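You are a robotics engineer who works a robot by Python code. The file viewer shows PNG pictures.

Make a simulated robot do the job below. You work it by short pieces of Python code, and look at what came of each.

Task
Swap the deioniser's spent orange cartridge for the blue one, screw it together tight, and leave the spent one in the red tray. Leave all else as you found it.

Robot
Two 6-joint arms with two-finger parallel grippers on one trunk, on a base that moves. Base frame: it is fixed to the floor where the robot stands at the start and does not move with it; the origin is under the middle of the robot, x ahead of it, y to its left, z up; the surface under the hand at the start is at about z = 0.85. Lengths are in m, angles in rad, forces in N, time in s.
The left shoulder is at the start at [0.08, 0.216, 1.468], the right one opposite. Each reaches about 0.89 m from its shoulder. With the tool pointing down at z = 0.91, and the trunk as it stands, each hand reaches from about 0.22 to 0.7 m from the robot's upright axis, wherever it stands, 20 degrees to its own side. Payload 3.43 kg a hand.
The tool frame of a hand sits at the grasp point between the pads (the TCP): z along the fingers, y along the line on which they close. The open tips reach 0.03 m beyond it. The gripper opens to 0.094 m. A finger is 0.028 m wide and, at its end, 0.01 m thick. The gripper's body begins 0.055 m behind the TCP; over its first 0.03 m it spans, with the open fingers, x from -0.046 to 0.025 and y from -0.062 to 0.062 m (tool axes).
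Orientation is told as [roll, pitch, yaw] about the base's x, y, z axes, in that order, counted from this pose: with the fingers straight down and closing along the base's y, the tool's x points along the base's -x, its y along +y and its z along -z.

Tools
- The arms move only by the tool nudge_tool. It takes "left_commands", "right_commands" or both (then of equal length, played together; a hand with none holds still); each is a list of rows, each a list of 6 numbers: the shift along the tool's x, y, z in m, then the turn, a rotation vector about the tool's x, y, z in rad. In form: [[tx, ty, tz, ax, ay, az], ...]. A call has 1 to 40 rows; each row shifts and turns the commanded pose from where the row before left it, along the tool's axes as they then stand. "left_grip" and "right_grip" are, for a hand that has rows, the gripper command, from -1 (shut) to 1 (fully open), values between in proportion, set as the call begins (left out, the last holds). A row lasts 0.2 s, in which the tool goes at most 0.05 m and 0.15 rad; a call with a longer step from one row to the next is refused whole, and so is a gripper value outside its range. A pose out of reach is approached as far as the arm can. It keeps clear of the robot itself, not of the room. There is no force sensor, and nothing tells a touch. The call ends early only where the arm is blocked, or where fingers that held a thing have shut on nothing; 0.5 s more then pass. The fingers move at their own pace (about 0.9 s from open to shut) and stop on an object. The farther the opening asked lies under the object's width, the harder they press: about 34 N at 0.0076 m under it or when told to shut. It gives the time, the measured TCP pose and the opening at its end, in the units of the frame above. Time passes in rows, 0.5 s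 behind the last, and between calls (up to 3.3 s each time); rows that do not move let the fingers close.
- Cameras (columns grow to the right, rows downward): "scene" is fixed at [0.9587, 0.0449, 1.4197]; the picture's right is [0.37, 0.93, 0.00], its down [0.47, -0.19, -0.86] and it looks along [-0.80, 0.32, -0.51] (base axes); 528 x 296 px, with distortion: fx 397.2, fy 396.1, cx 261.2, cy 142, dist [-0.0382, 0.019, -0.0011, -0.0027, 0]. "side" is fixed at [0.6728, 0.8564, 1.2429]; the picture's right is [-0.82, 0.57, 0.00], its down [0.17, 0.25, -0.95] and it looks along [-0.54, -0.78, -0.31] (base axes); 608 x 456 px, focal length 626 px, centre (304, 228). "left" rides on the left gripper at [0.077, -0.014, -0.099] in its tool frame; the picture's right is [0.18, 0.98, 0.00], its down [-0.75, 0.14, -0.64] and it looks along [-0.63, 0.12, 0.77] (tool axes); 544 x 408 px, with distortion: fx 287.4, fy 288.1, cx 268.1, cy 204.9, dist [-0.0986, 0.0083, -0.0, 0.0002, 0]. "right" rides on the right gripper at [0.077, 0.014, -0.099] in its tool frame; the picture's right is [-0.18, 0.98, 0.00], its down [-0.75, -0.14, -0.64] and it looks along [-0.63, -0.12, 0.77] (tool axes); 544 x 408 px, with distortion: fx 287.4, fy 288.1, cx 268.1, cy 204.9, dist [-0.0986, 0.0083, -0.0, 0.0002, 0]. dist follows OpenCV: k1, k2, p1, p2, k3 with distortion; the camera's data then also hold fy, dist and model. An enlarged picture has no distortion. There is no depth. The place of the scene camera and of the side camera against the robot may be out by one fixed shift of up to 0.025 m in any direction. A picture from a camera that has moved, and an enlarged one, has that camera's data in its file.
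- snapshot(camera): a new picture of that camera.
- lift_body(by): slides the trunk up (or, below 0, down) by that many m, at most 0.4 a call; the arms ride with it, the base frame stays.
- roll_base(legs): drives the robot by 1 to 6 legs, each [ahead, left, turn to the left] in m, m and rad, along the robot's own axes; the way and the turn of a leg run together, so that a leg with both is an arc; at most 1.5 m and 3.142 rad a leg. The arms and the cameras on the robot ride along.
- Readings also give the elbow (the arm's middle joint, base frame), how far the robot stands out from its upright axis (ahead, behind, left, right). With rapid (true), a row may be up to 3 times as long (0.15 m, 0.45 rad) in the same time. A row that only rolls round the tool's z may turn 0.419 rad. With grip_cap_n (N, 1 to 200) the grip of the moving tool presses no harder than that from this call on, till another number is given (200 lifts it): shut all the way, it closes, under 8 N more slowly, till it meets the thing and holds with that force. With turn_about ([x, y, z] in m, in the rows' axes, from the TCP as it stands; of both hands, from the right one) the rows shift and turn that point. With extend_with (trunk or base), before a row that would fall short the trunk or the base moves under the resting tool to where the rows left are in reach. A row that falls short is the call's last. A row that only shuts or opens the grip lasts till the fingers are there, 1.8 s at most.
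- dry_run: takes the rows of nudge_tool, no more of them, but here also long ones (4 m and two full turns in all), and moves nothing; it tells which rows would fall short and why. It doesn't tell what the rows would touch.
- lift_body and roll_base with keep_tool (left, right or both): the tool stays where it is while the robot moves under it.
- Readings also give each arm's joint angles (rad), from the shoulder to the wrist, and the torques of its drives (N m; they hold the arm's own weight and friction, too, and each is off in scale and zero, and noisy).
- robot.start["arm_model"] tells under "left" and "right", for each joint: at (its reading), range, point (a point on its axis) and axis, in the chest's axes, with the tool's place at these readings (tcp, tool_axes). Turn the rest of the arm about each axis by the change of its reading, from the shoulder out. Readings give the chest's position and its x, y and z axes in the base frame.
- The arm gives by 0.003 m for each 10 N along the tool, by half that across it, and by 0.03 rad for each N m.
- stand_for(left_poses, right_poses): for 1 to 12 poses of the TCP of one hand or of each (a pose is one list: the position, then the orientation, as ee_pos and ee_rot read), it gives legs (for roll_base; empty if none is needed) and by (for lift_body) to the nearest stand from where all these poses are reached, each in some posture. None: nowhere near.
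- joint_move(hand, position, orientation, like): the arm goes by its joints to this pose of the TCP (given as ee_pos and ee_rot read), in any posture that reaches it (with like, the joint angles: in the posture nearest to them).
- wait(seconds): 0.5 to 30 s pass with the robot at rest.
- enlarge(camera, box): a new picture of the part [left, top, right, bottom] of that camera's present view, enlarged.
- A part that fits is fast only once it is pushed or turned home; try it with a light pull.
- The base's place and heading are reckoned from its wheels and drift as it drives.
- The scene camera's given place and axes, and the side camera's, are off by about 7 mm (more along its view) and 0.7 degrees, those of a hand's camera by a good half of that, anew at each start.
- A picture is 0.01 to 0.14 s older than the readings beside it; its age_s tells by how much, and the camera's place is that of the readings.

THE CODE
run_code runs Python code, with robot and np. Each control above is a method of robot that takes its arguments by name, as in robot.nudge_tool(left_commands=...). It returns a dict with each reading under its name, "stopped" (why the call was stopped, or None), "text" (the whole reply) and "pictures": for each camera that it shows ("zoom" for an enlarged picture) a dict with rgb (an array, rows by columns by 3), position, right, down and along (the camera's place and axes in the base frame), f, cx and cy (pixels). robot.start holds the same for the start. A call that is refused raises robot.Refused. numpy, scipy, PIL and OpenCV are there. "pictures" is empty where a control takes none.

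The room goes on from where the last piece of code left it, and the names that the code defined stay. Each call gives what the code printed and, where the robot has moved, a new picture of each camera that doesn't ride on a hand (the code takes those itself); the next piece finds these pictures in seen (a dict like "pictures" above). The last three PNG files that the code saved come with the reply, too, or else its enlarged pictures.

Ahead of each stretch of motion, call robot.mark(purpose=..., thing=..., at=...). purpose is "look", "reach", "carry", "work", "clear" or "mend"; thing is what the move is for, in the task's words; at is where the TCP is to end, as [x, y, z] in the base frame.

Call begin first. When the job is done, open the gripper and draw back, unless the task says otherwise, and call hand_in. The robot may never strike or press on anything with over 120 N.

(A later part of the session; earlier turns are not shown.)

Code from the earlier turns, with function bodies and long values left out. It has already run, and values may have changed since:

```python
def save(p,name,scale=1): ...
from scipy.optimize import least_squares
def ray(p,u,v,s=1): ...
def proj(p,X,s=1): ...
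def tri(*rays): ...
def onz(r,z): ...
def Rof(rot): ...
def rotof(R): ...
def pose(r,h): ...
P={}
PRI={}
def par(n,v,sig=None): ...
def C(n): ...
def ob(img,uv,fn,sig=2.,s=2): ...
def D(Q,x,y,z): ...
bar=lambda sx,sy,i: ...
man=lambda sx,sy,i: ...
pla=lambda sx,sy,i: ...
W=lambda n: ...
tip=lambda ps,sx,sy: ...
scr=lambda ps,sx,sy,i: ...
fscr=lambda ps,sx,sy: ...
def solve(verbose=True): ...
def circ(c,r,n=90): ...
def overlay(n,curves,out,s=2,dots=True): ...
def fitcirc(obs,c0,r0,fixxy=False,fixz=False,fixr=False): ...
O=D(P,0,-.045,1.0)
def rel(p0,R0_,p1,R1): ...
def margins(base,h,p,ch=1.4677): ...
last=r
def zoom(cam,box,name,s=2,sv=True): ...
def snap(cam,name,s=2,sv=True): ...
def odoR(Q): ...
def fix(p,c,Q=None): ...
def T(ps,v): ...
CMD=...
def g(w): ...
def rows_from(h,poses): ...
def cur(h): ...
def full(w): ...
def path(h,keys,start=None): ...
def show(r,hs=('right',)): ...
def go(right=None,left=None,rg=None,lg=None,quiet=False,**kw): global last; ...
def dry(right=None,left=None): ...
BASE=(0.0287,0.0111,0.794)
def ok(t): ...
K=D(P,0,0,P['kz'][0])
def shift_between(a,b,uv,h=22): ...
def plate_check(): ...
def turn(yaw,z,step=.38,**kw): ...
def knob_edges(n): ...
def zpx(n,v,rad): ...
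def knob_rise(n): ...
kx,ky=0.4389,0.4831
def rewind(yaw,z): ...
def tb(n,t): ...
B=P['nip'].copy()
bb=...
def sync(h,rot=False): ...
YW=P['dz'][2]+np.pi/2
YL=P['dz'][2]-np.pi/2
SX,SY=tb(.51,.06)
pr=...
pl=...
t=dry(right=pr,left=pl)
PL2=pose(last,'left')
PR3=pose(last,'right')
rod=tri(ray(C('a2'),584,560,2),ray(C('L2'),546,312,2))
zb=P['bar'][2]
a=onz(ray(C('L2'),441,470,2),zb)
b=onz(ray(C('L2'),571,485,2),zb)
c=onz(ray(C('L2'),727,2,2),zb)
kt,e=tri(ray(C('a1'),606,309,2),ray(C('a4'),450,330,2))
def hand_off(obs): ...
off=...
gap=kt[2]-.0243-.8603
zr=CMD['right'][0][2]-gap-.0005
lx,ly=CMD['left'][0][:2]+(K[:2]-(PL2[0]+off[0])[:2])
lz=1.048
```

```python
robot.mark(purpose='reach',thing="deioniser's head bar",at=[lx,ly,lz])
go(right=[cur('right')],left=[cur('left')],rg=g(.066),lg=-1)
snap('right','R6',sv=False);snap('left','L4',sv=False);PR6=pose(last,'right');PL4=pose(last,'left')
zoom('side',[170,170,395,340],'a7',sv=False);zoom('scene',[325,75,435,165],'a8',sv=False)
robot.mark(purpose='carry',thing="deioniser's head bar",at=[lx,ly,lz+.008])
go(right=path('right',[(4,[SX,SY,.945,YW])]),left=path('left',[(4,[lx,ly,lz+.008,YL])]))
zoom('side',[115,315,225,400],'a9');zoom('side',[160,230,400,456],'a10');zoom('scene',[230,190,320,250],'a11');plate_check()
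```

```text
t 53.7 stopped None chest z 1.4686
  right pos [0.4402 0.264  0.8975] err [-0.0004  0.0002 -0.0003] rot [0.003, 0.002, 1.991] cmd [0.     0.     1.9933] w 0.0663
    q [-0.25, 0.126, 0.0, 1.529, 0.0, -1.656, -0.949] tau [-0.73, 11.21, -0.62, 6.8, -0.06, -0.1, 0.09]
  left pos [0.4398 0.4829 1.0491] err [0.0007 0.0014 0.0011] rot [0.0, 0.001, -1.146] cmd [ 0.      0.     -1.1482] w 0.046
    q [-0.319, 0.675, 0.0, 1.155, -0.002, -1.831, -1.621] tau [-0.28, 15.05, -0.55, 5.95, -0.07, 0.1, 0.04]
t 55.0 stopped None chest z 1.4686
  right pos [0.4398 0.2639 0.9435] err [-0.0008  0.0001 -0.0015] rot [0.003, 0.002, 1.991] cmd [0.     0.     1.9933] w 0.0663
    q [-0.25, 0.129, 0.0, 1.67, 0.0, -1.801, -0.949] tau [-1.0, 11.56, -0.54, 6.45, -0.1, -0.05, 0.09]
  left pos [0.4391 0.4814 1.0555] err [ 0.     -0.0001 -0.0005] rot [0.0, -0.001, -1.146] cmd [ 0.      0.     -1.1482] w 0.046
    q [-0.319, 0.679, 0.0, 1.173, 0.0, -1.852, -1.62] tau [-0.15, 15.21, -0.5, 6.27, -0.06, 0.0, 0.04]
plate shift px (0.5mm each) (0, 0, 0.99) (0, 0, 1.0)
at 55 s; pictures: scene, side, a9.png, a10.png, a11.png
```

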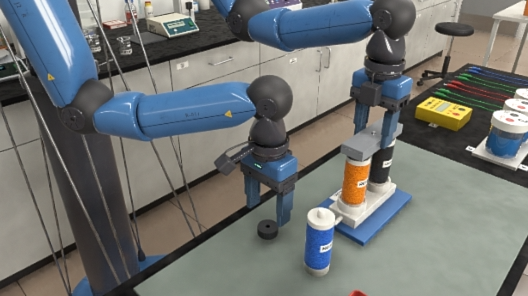

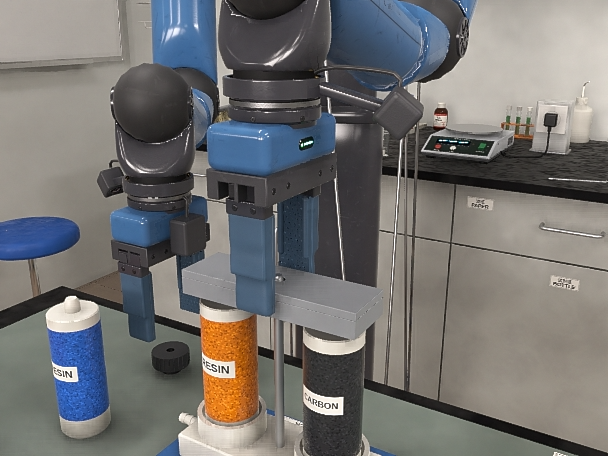

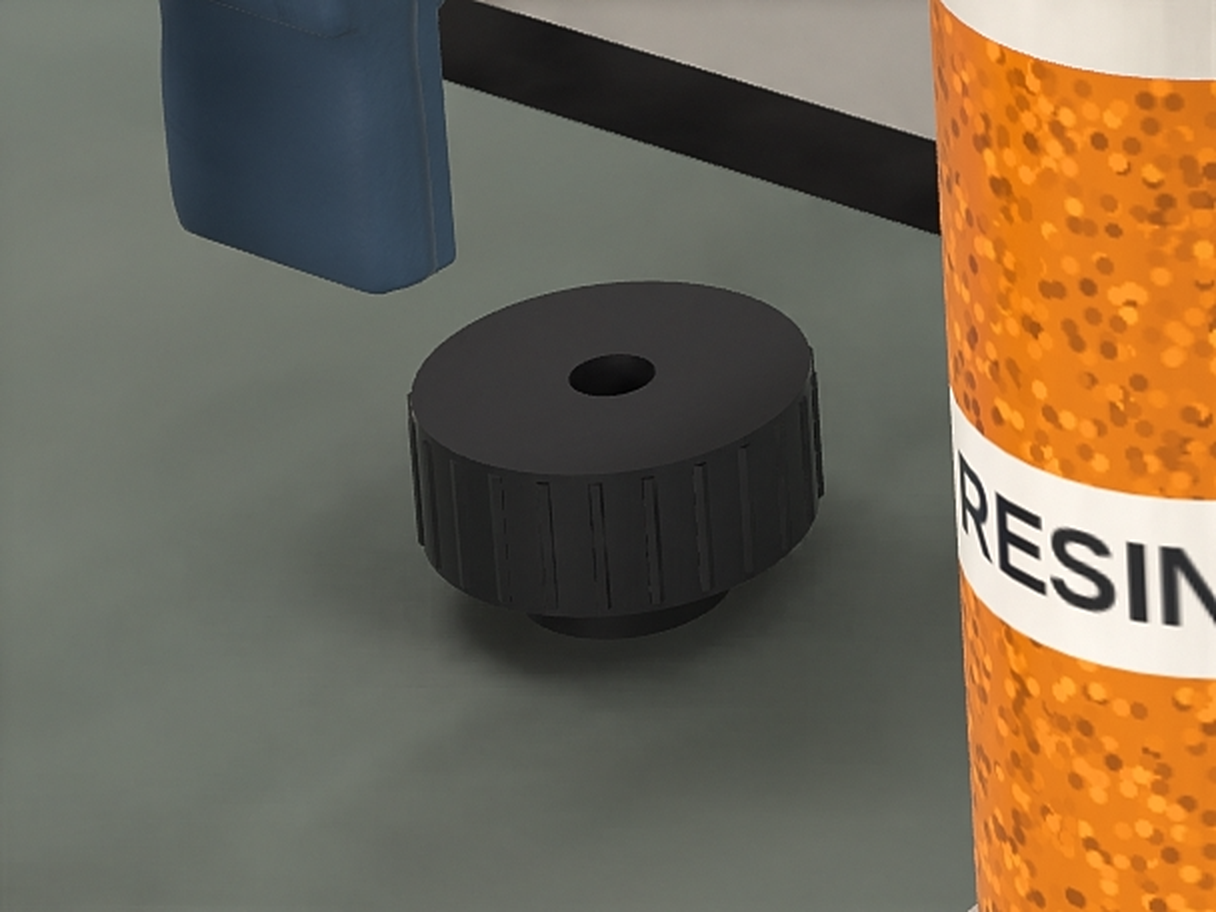

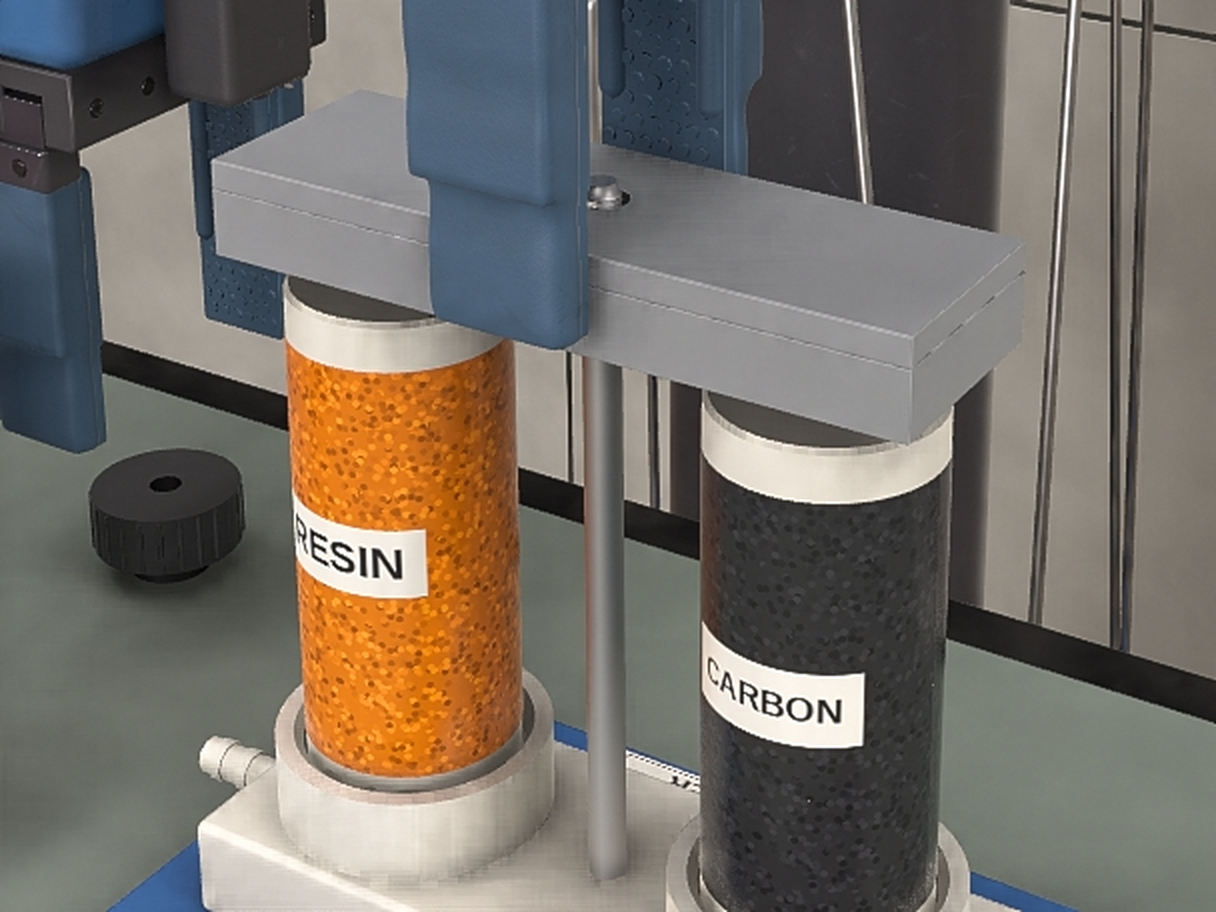

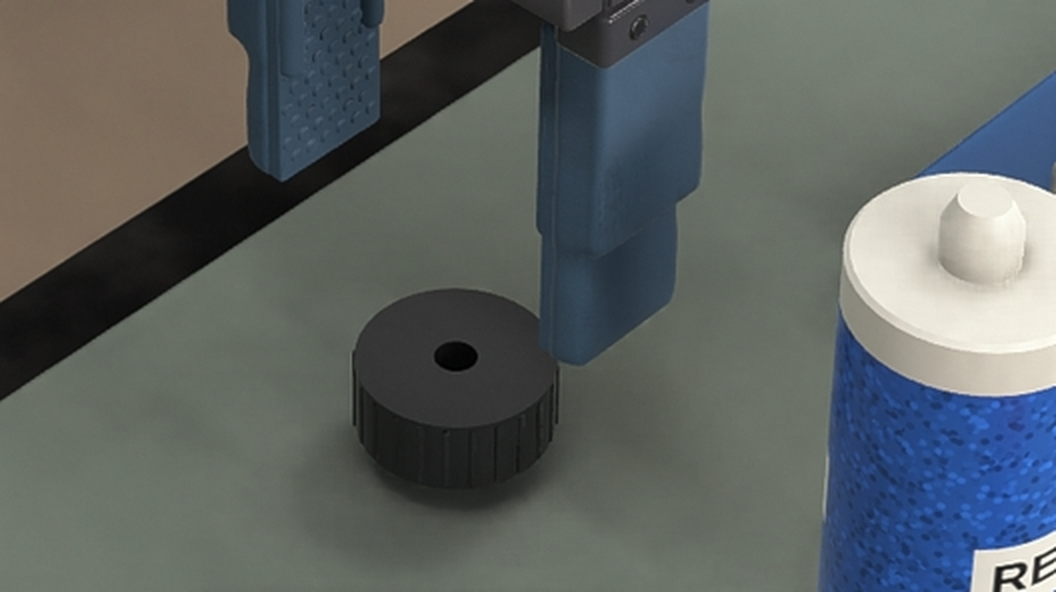

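```python
KM,e=tri(ray(C('a9'),612,374,2),ray(C('a11'),456,356,2));print('knob on mat',KM,e,'mat z',KM[2]-.0243)
oc=fitcirc([('zd3',[(163,530),(220,567),(300,577),(370,570),(408,560)]),('zs2',[(263,475),(320,527),(410,549),(480,538),(523,513)])],O,.023);print(oc)
bc=fitcirc([('zd6',[(523,643),(600,690),(720,704),(900,677),(1050,614),(1108,552)]),('zs3',[(40,375),(90,425),(170,442),(230,427),(258,398)])],B-[0,0,.02],.023);print(bc)
def nt(p):
    a=.4225;return np.array([p[0]*np.cos(a)+p[1]*np.sin(a),-p[0]*np.sin(a)+p[1]*np.cos(a)])
OX,OY=oc[0][:2]+[.0006,-.0002];on,ot=nt([OX,OY]);ln,lt=nt([lx,ly]);OZ=.998
print(on,ot,nt(bc[0]))
pl=path('left',[(5,[lx,ly,lz+.038,YL]),(7,tb(ln,lt+.02)+[lz+.048,YL]),(12,tb(ln,lt+.13)+[lz+.05,YL]),(15,tb(ln,lt+.15)+[lz+.05,YL]),(19,tb(ln,lt+.15)+[lz+.05,YL])])
pr=path('right',[(5,tb(.52,.08)+[1.0,YW]),(9,tb(.56,.115)+[1.022,YW]),(13,tb(on,.155)+[1.012,YW]),(19,[OX,OY,OZ,YW])])
t=dry(right=pr,left=pl)
if ok(t):
    robot.mark(purpose='reach',thing="spent orange cartridge",at=[OX,OY,OZ])
    go(right=pr,left=pl,rg=g(.074))
    zoom('side',[140,220,400,456],'b1');zoom('scene',[310,115,420,215],'b2');snap('right','R7')
```

```text
knob on mat [0.4395 0.2656 0.8815] [0.0002, 0.0002] mat z 0.8572113528821647
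(array([0.4576, 0.4395, 1.0041]), np.float64(0.023046611235370995), 0.91)
(array([0.5474, 0.3136, 0.9683]), np.float64(0.022821489638230823), 0.61)
0.5980449315639688 0.21282980460829118 [0.6278 0.0615]
max step 0.016394911157829796 0.0
max step 0.027079578839842796 0.0
every row is in reach
t 59.2 stopped None chest z 1.4686
  right pos [0.458  0.439  0.9972] err [-0.0002 -0.0003 -0.0008] rot [0.003, 0.004, 1.991] cmd [0.     0.     1.9933] w 0.0746
    q [-0.379, 0.642, 0.0, 1.054, -0.002, -1.698, -0.819] tau [-0.19, 20.49, -0.46, 6.32, 0.01, -0.09, 0.04]
  left pos [0.3785 0.6184 1.0988] err [0.0009 0.0001 0.0008] rot [0.0, -0.001, -1.146] cmd [ 0.      0.     -1.1482] w 0.046
    q [-0.066, 0.798, 0.0, 1.091, 0.0, -1.888, -1.874] tau [-0.04, 15.63, -0.32, 5.85, -0.04, 0.12, 0.05]
at 59 s; pictures: scene, side, b1.png, b2.png, R7.png
```

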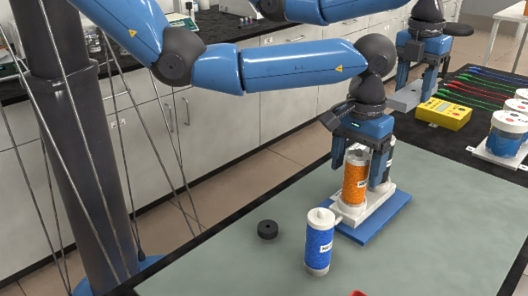

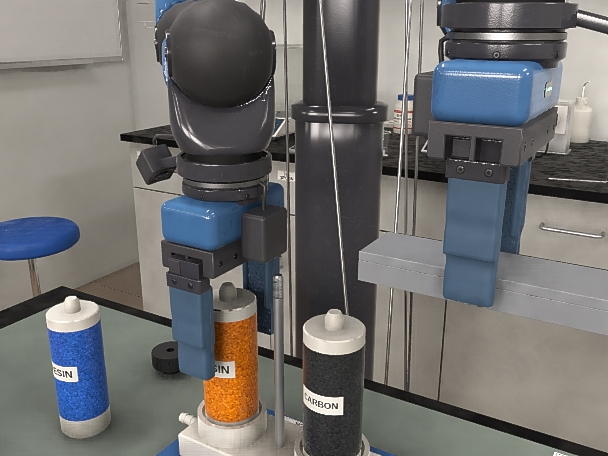

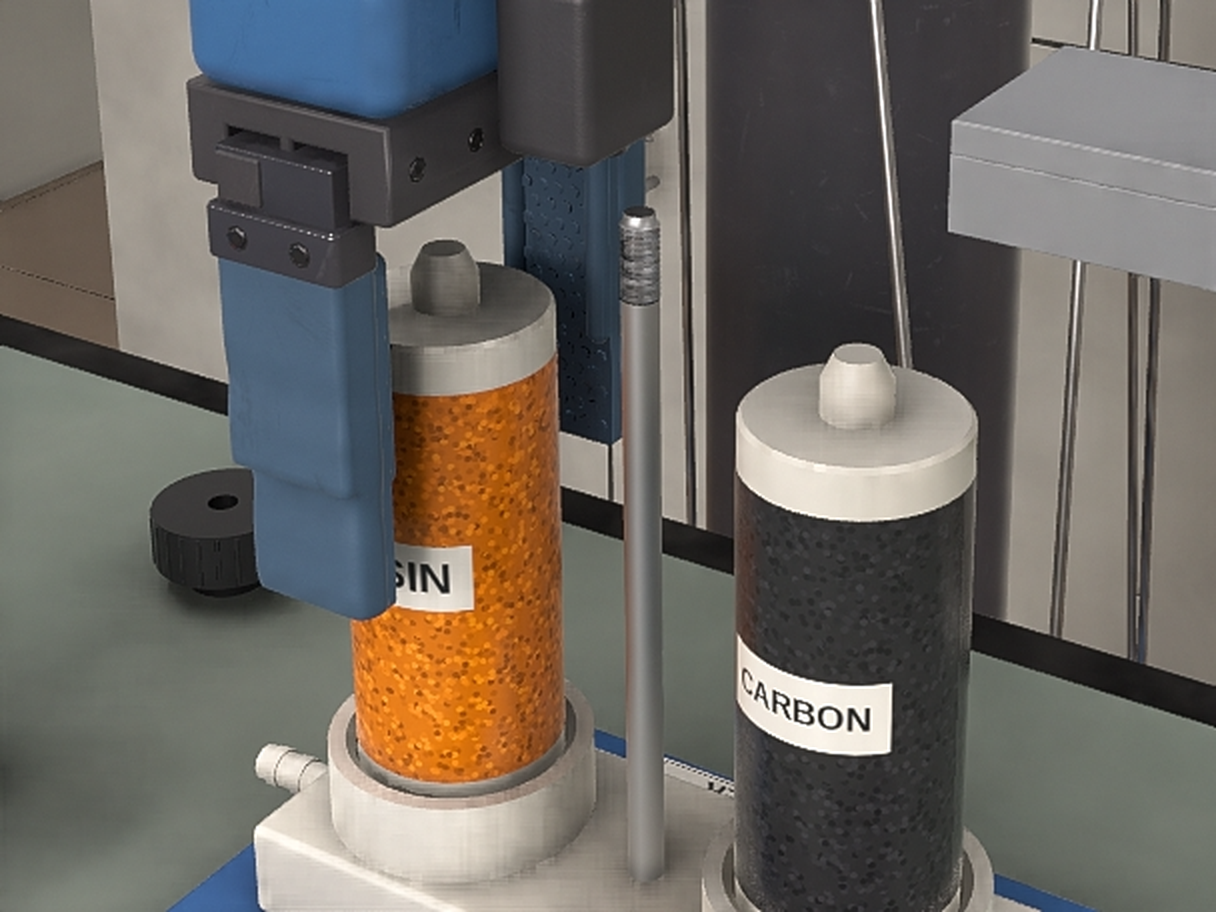

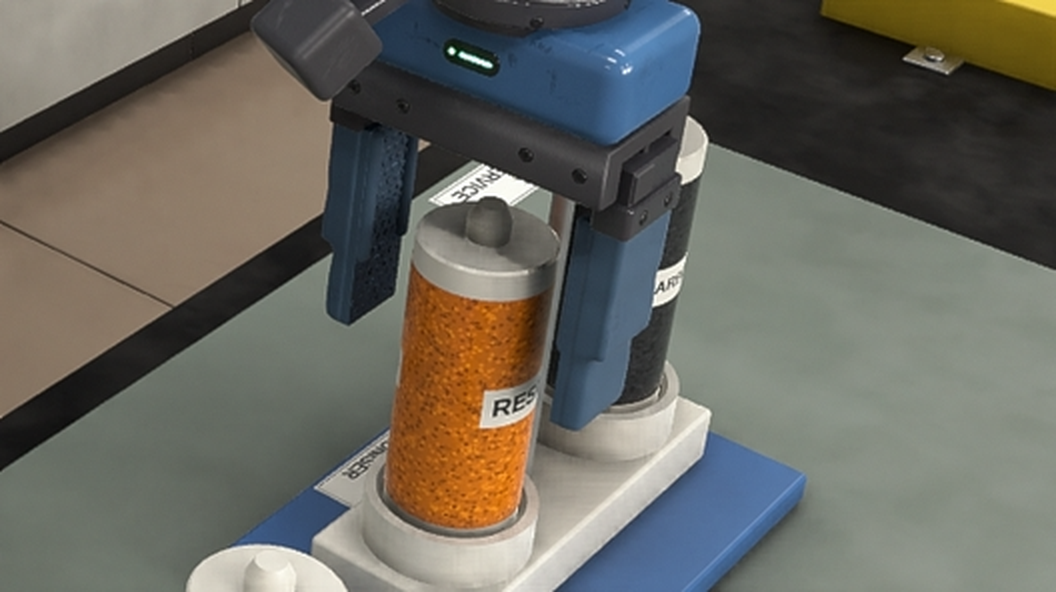

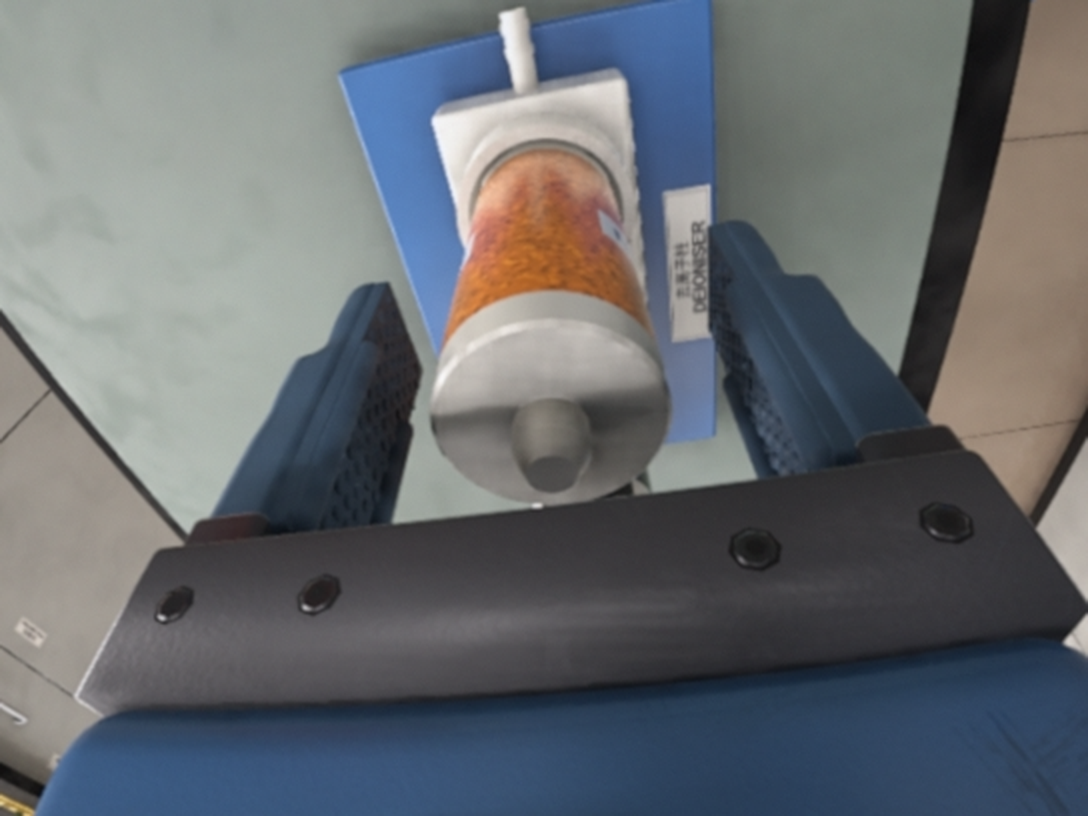

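```python
PR7=pose(last,'right')
ON,e=tri(ray(C('b1'),444,247,2),ray(C('b2'),490,204,2));print('orange nipple',ON,e,onz(ray(C('R7'),552,474,2),ON[2]))
off=hand_off([('b1',(237,237),fscr(PR7,1,-1)),('b1',(299,256),fscr(PR7,-1,-1)),('b1',(417,169),scr(PR7,-1,-1,0)),('b1',(476,140),scr(PR7,-1,-1,1)),('b2',(579,176),scr(PR7,1,-1,0)),('b2',(526,155),scr(PR7,1,-1,1)),('b2',(403,105),scr(PR7,1,1,1))]);print(off,PR7[0]+off[0])
assert np.linalg.norm((PR7[0]+off[0]-ON)[:2])<.002
robot.mark(purpose='reach',thing="spent orange cartridge",at=[OX,OY,OZ])
go(right=[cur('right')],rg=-1);snap('right','R8',sv=False);PR8=pose(last,'right')
robot.mark(purpose='carry',thing="spent orange cartridge",at=[OX,OY,OZ+.01])
go(right=path('right',[(4,[OX,OY,OZ+.01,YW])]))
plate_check();zoom('side',[140,220,400,456],'b3');zoom('scene',[310,115,420,215],'b4');snap('right','R9')
```

```text
orange nipple [0.4576 0.4387 1.0258] [0.0001, 0.0001] [0.4617 0.4387 1.0258]
(array([-0.0013,  0.0004, -0.    ]), 0.87) [0.4567 0.4394 0.9972]
t 60.5 stopped None chest z 1.4686
  right pos [0.4584 0.4378 0.9972] err [ 0.0002 -0.0015 -0.0008] rot [0.003, 0.0, 1.991] cmd [0.     0.     1.9933] w 0.0445
    q [-0.377, 0.639, 0.0, 1.059, 0.0, -1.698, -0.82] tau [-0.8, 20.48, -0.36, 7.01, -0.11, -0.19, 0.08]
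t 61.6 stopped None chest z 1.4686
  right pos [0.4586 0.44   1.0076] err [ 0.0004  0.0007 -0.0004] rot [0.003, 0.0, 1.991] cmd [0.     0.     1.9933] w 0.0445
    q [-0.377, 0.642, 0.0, 1.089, 0.0, -1.73, -0.822] tau [-0.44, 20.83, -0.53, 7.04, 0.0, -0.02, 0.02]
plate shift px (0.5mm each) (0, 0, 0.98) (0, 0, 0.99)
at 62 s; pictures: scene, side, b3.png, b4.png, R9.png
```

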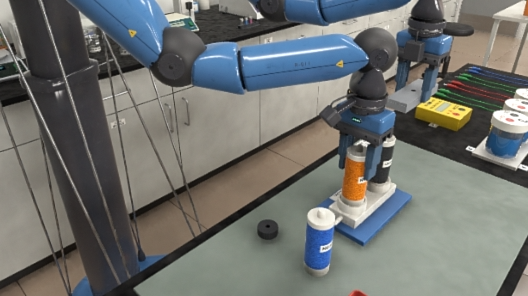

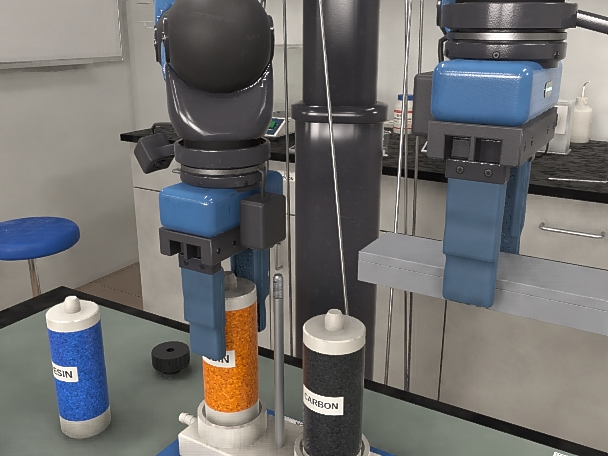

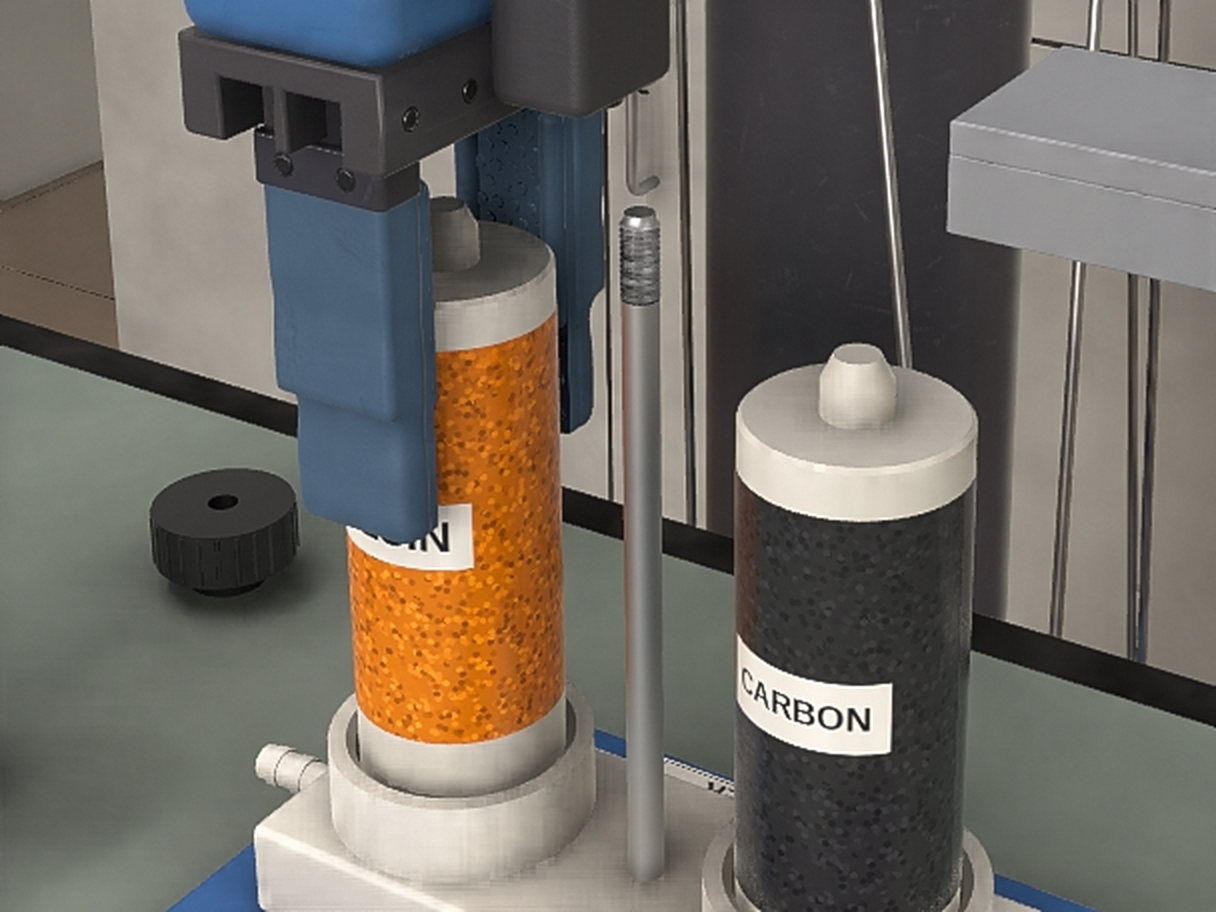

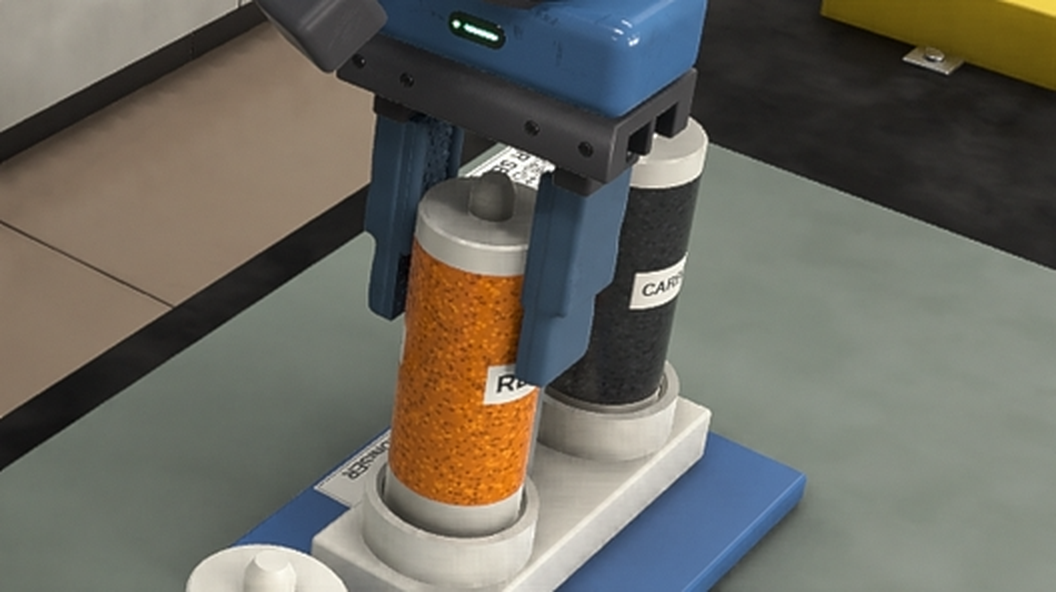

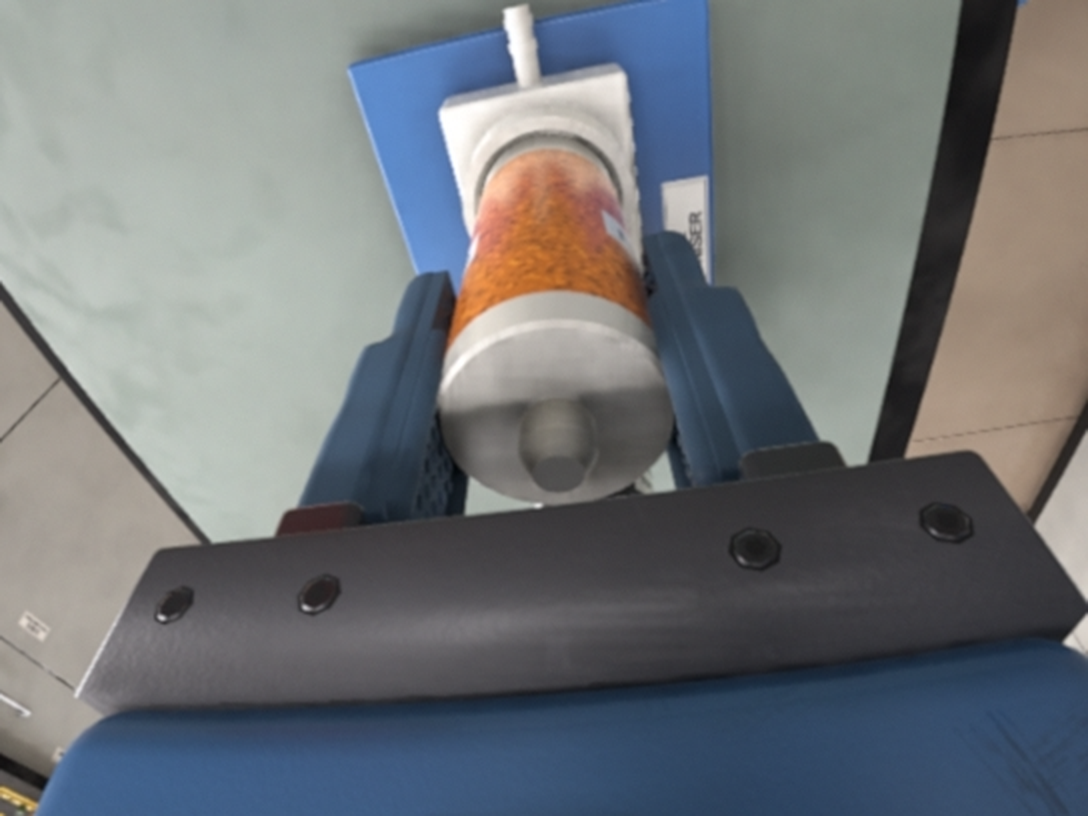

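```python
TX,TY=tb(.767,-.04)
pr=path('right',[(2,[OX,OY,1.03,YW]),(5,tb(.65,.19)+[1.045,YW]),(10,tb(.745,.07)+[1.04,YW]),(14,tb(.766,-.03)+[1.015,YW]),(17,[TX,TY,.98,YW]),(20,[TX,TY,.9665,YW])])
t=dry(right=pr)
if ok(t):
    robot.mark(purpose='carry',thing="spent orange cartridge",at=[TX,TY,.964])
    go(right=pr)
    snap('right','R10');zoom('scene',[290,200,440,296],'c1')
```

```text
max step 0.03470469225967096 0.0
every row is in reach
t 65.9 stopped None chest z 1.4678
  right pos [0.7154 0.2776 0.9648] err [-0.0006 -0.0004 -0.0017] rot [0.003, 0.0, 1.991] cmd [0.     0.     1.9933] w 0.0445
    q [0.148, 0.806, 0.0, 0.649, 0.0, -1.457, -1.347] tau [-0.62, 22.06, -0.42, 7.27, -0.11, -0.08, 0.06]
at 66 s; pictures: scene, side, R10.png, c1.png
```

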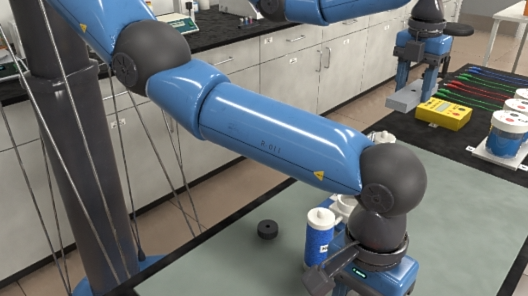

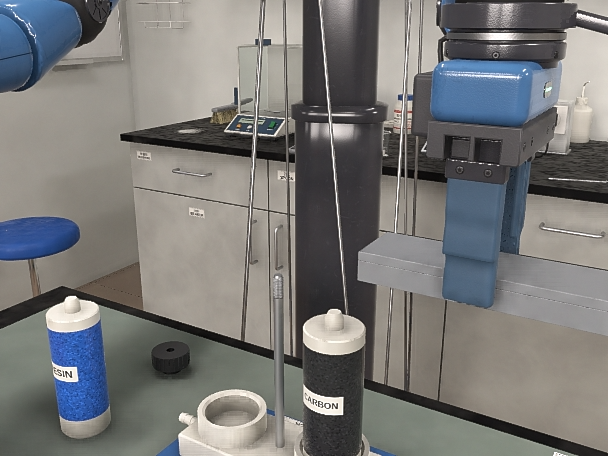

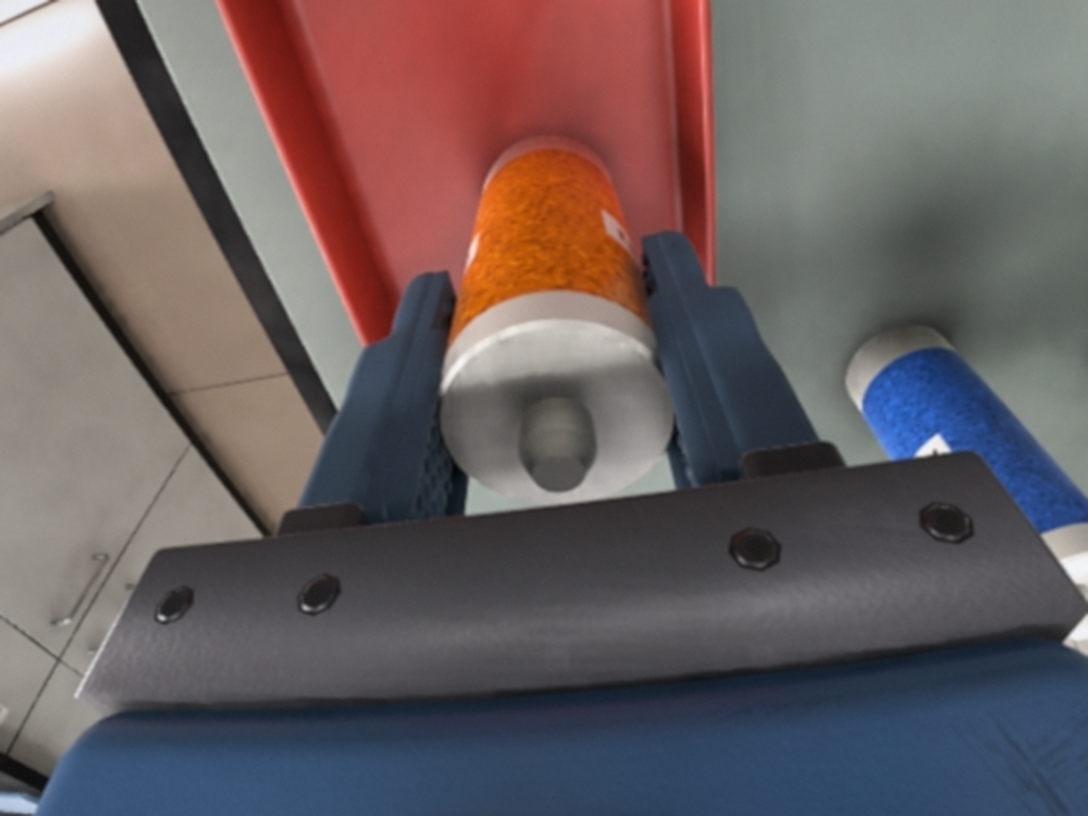

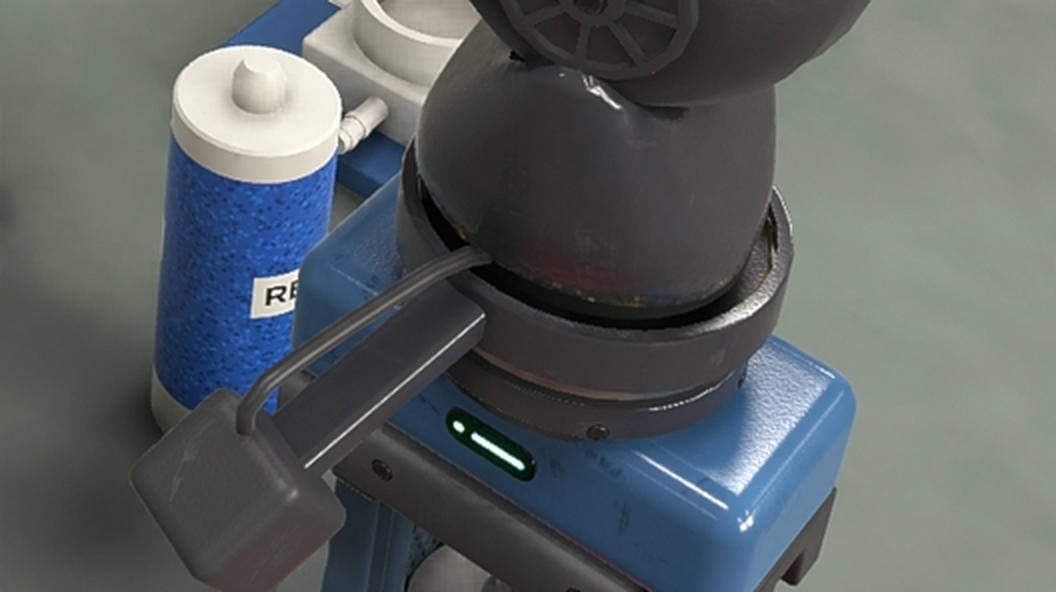

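```python
robot.mark(purpose='carry',thing="spent orange cartridge",at=[TX,TY,.963])
t0=np.array(last['right_joint torques'])
for i in range(3):
    c=cur('right');c[2]-=.002
    go(right=[c]);d=np.array(last['right_joint torques'])-t0;print(d)
    if d[1]<-1.3 or d[3]<-.9: break
zoom('side',[170,370,300,456],'c2');snap('right','R11')
```

```text
t 66.4 stopped None chest z 1.4679
  right pos [0.7155 0.2777 0.9647] err [-0.0005 -0.0003  0.0002] rot [0.005, 0.002, 1.989] cmd [0.     0.     1.9933] w 0.0445
    q [0.148, 0.813, 0.0, 0.635, 0.0, -1.452, -1.346] tau [-0.96, 21.37, -0.32, 6.51, -0.21, 0.04, 0.1]
[-0.34 -0.69  0.1  -0.76 -0.1   0.12  0.04]
t 66.8 stopped None chest z 1.4677
  right pos [0.7154 0.2778 0.9647] err [-0.0006 -0.0002  0.0022] rot [0.003, 0.004, 1.989] cmd [0.     0.     1.9933] w 0.0445
    q [0.148, 0.82, 0.0, 0.621, -0.002, -1.445, -1.346] tau [-1.02, 19.9, -0.19, 5.64, 0.0, 0.33, 0.09]
[-0.4  -2.16  0.23 -1.63  0.11  0.41  0.03]
at 67 s; pictures: scene, side, c2.png, R11.png
```

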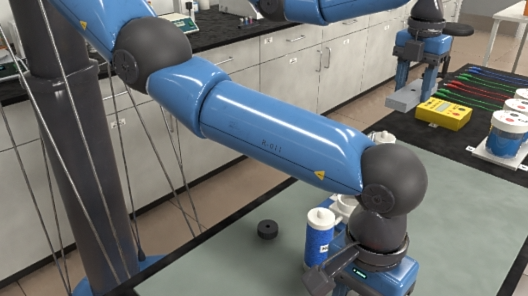

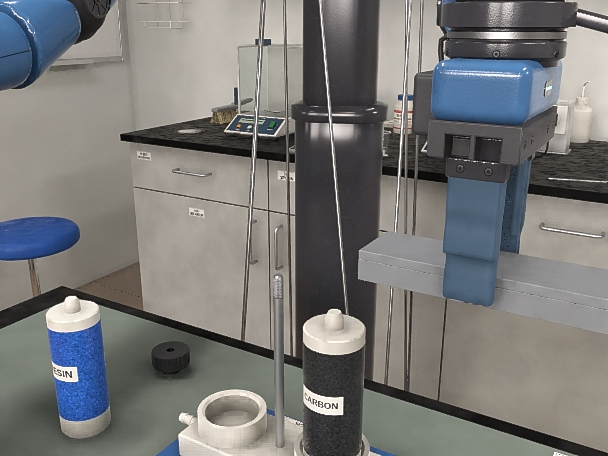

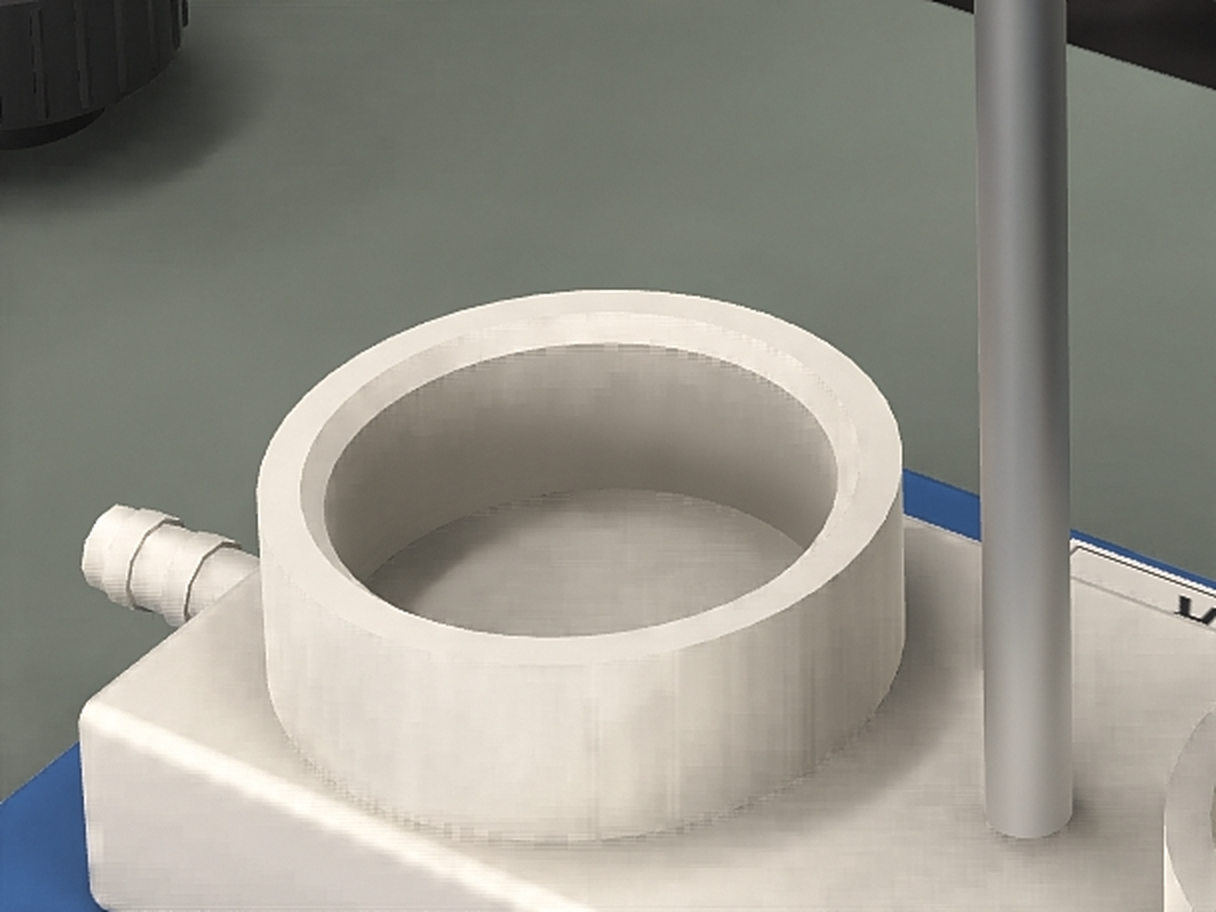

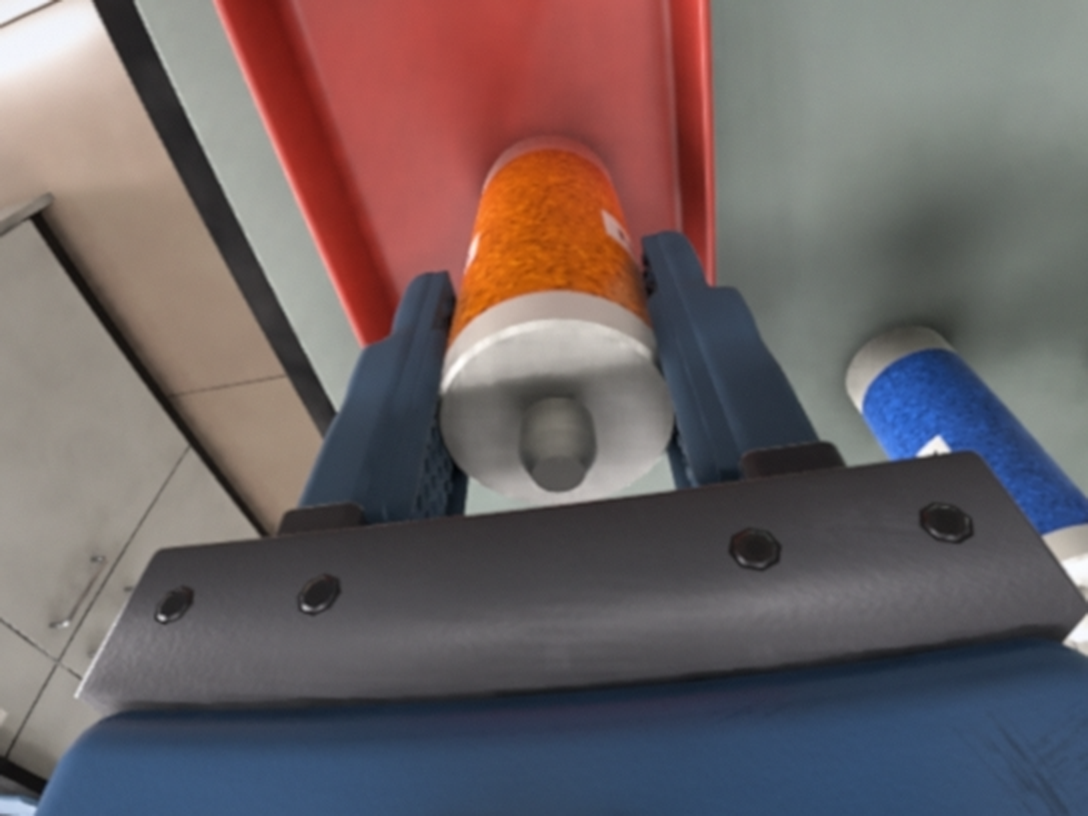

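```python
BX,BY=bc[0][:2]+[.0009,-.0005];BZ=OZ-.0358
bn,bt=nt([BX,BY])
robot.mark(purpose='clear',thing="spent orange cartridge",at=[TX,TY,.963])
go(right=[cur('right')],rg=g(.074))
pr=path('right',[(4,tb(.766,-.025)+[1.022,YW]),(6,tb(.74,.005)+[1.04,YW]),(10,tb(.65,.052)+[1.038,YW]),(12,tb(bn+.001,bt-.001)+[1.02,YW]),(17,[BX,BY,BZ,YW])])
t=dry(right=pr)
if ok(t):
    robot.mark(purpose='reach',thing="blue cartridge",at=[BX,BY,BZ])
    go(right=pr)
    zoom('side',[0,230,190,456],'d1');zoom('scene',[270,170,440,296],'d2');snap('right','R12')
```

```text
t 67.9 stopped None chest z 1.4667
  right pos [0.7147 0.2767 0.9622] err [-0.0013 -0.0013 -0.0003] rot [0.003, 0.004, 1.989] cmd [0.     0.     1.9933] w 0.0747
    q [0.148, 0.819, 0.0, 0.616, -0.002, -1.436, -1.346] tau [-0.93, 21.22, -0.33, 6.57, -0.09, -0.14, 0.09]
max step 0.029033160262549696 0.0
every row is in reach
t 71.8 stopped None chest z 1.4667
  right pos [0.5494 0.3134 0.9606] err [ 0.0011  0.0003 -0.0016] rot [0.005, 0.004, 1.989] cmd [0.     0.     1.9933] w 0.0747
    q [-0.112, 0.429, 0.0, 1.293, -0.002, -1.728, -1.086] tau [-0.68, 17.19, -0.49, 6.58, -0.09, 0.0, 0.05]
at 72 s; pictures: scene, side, d1.png, d2.png, R12.png
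```

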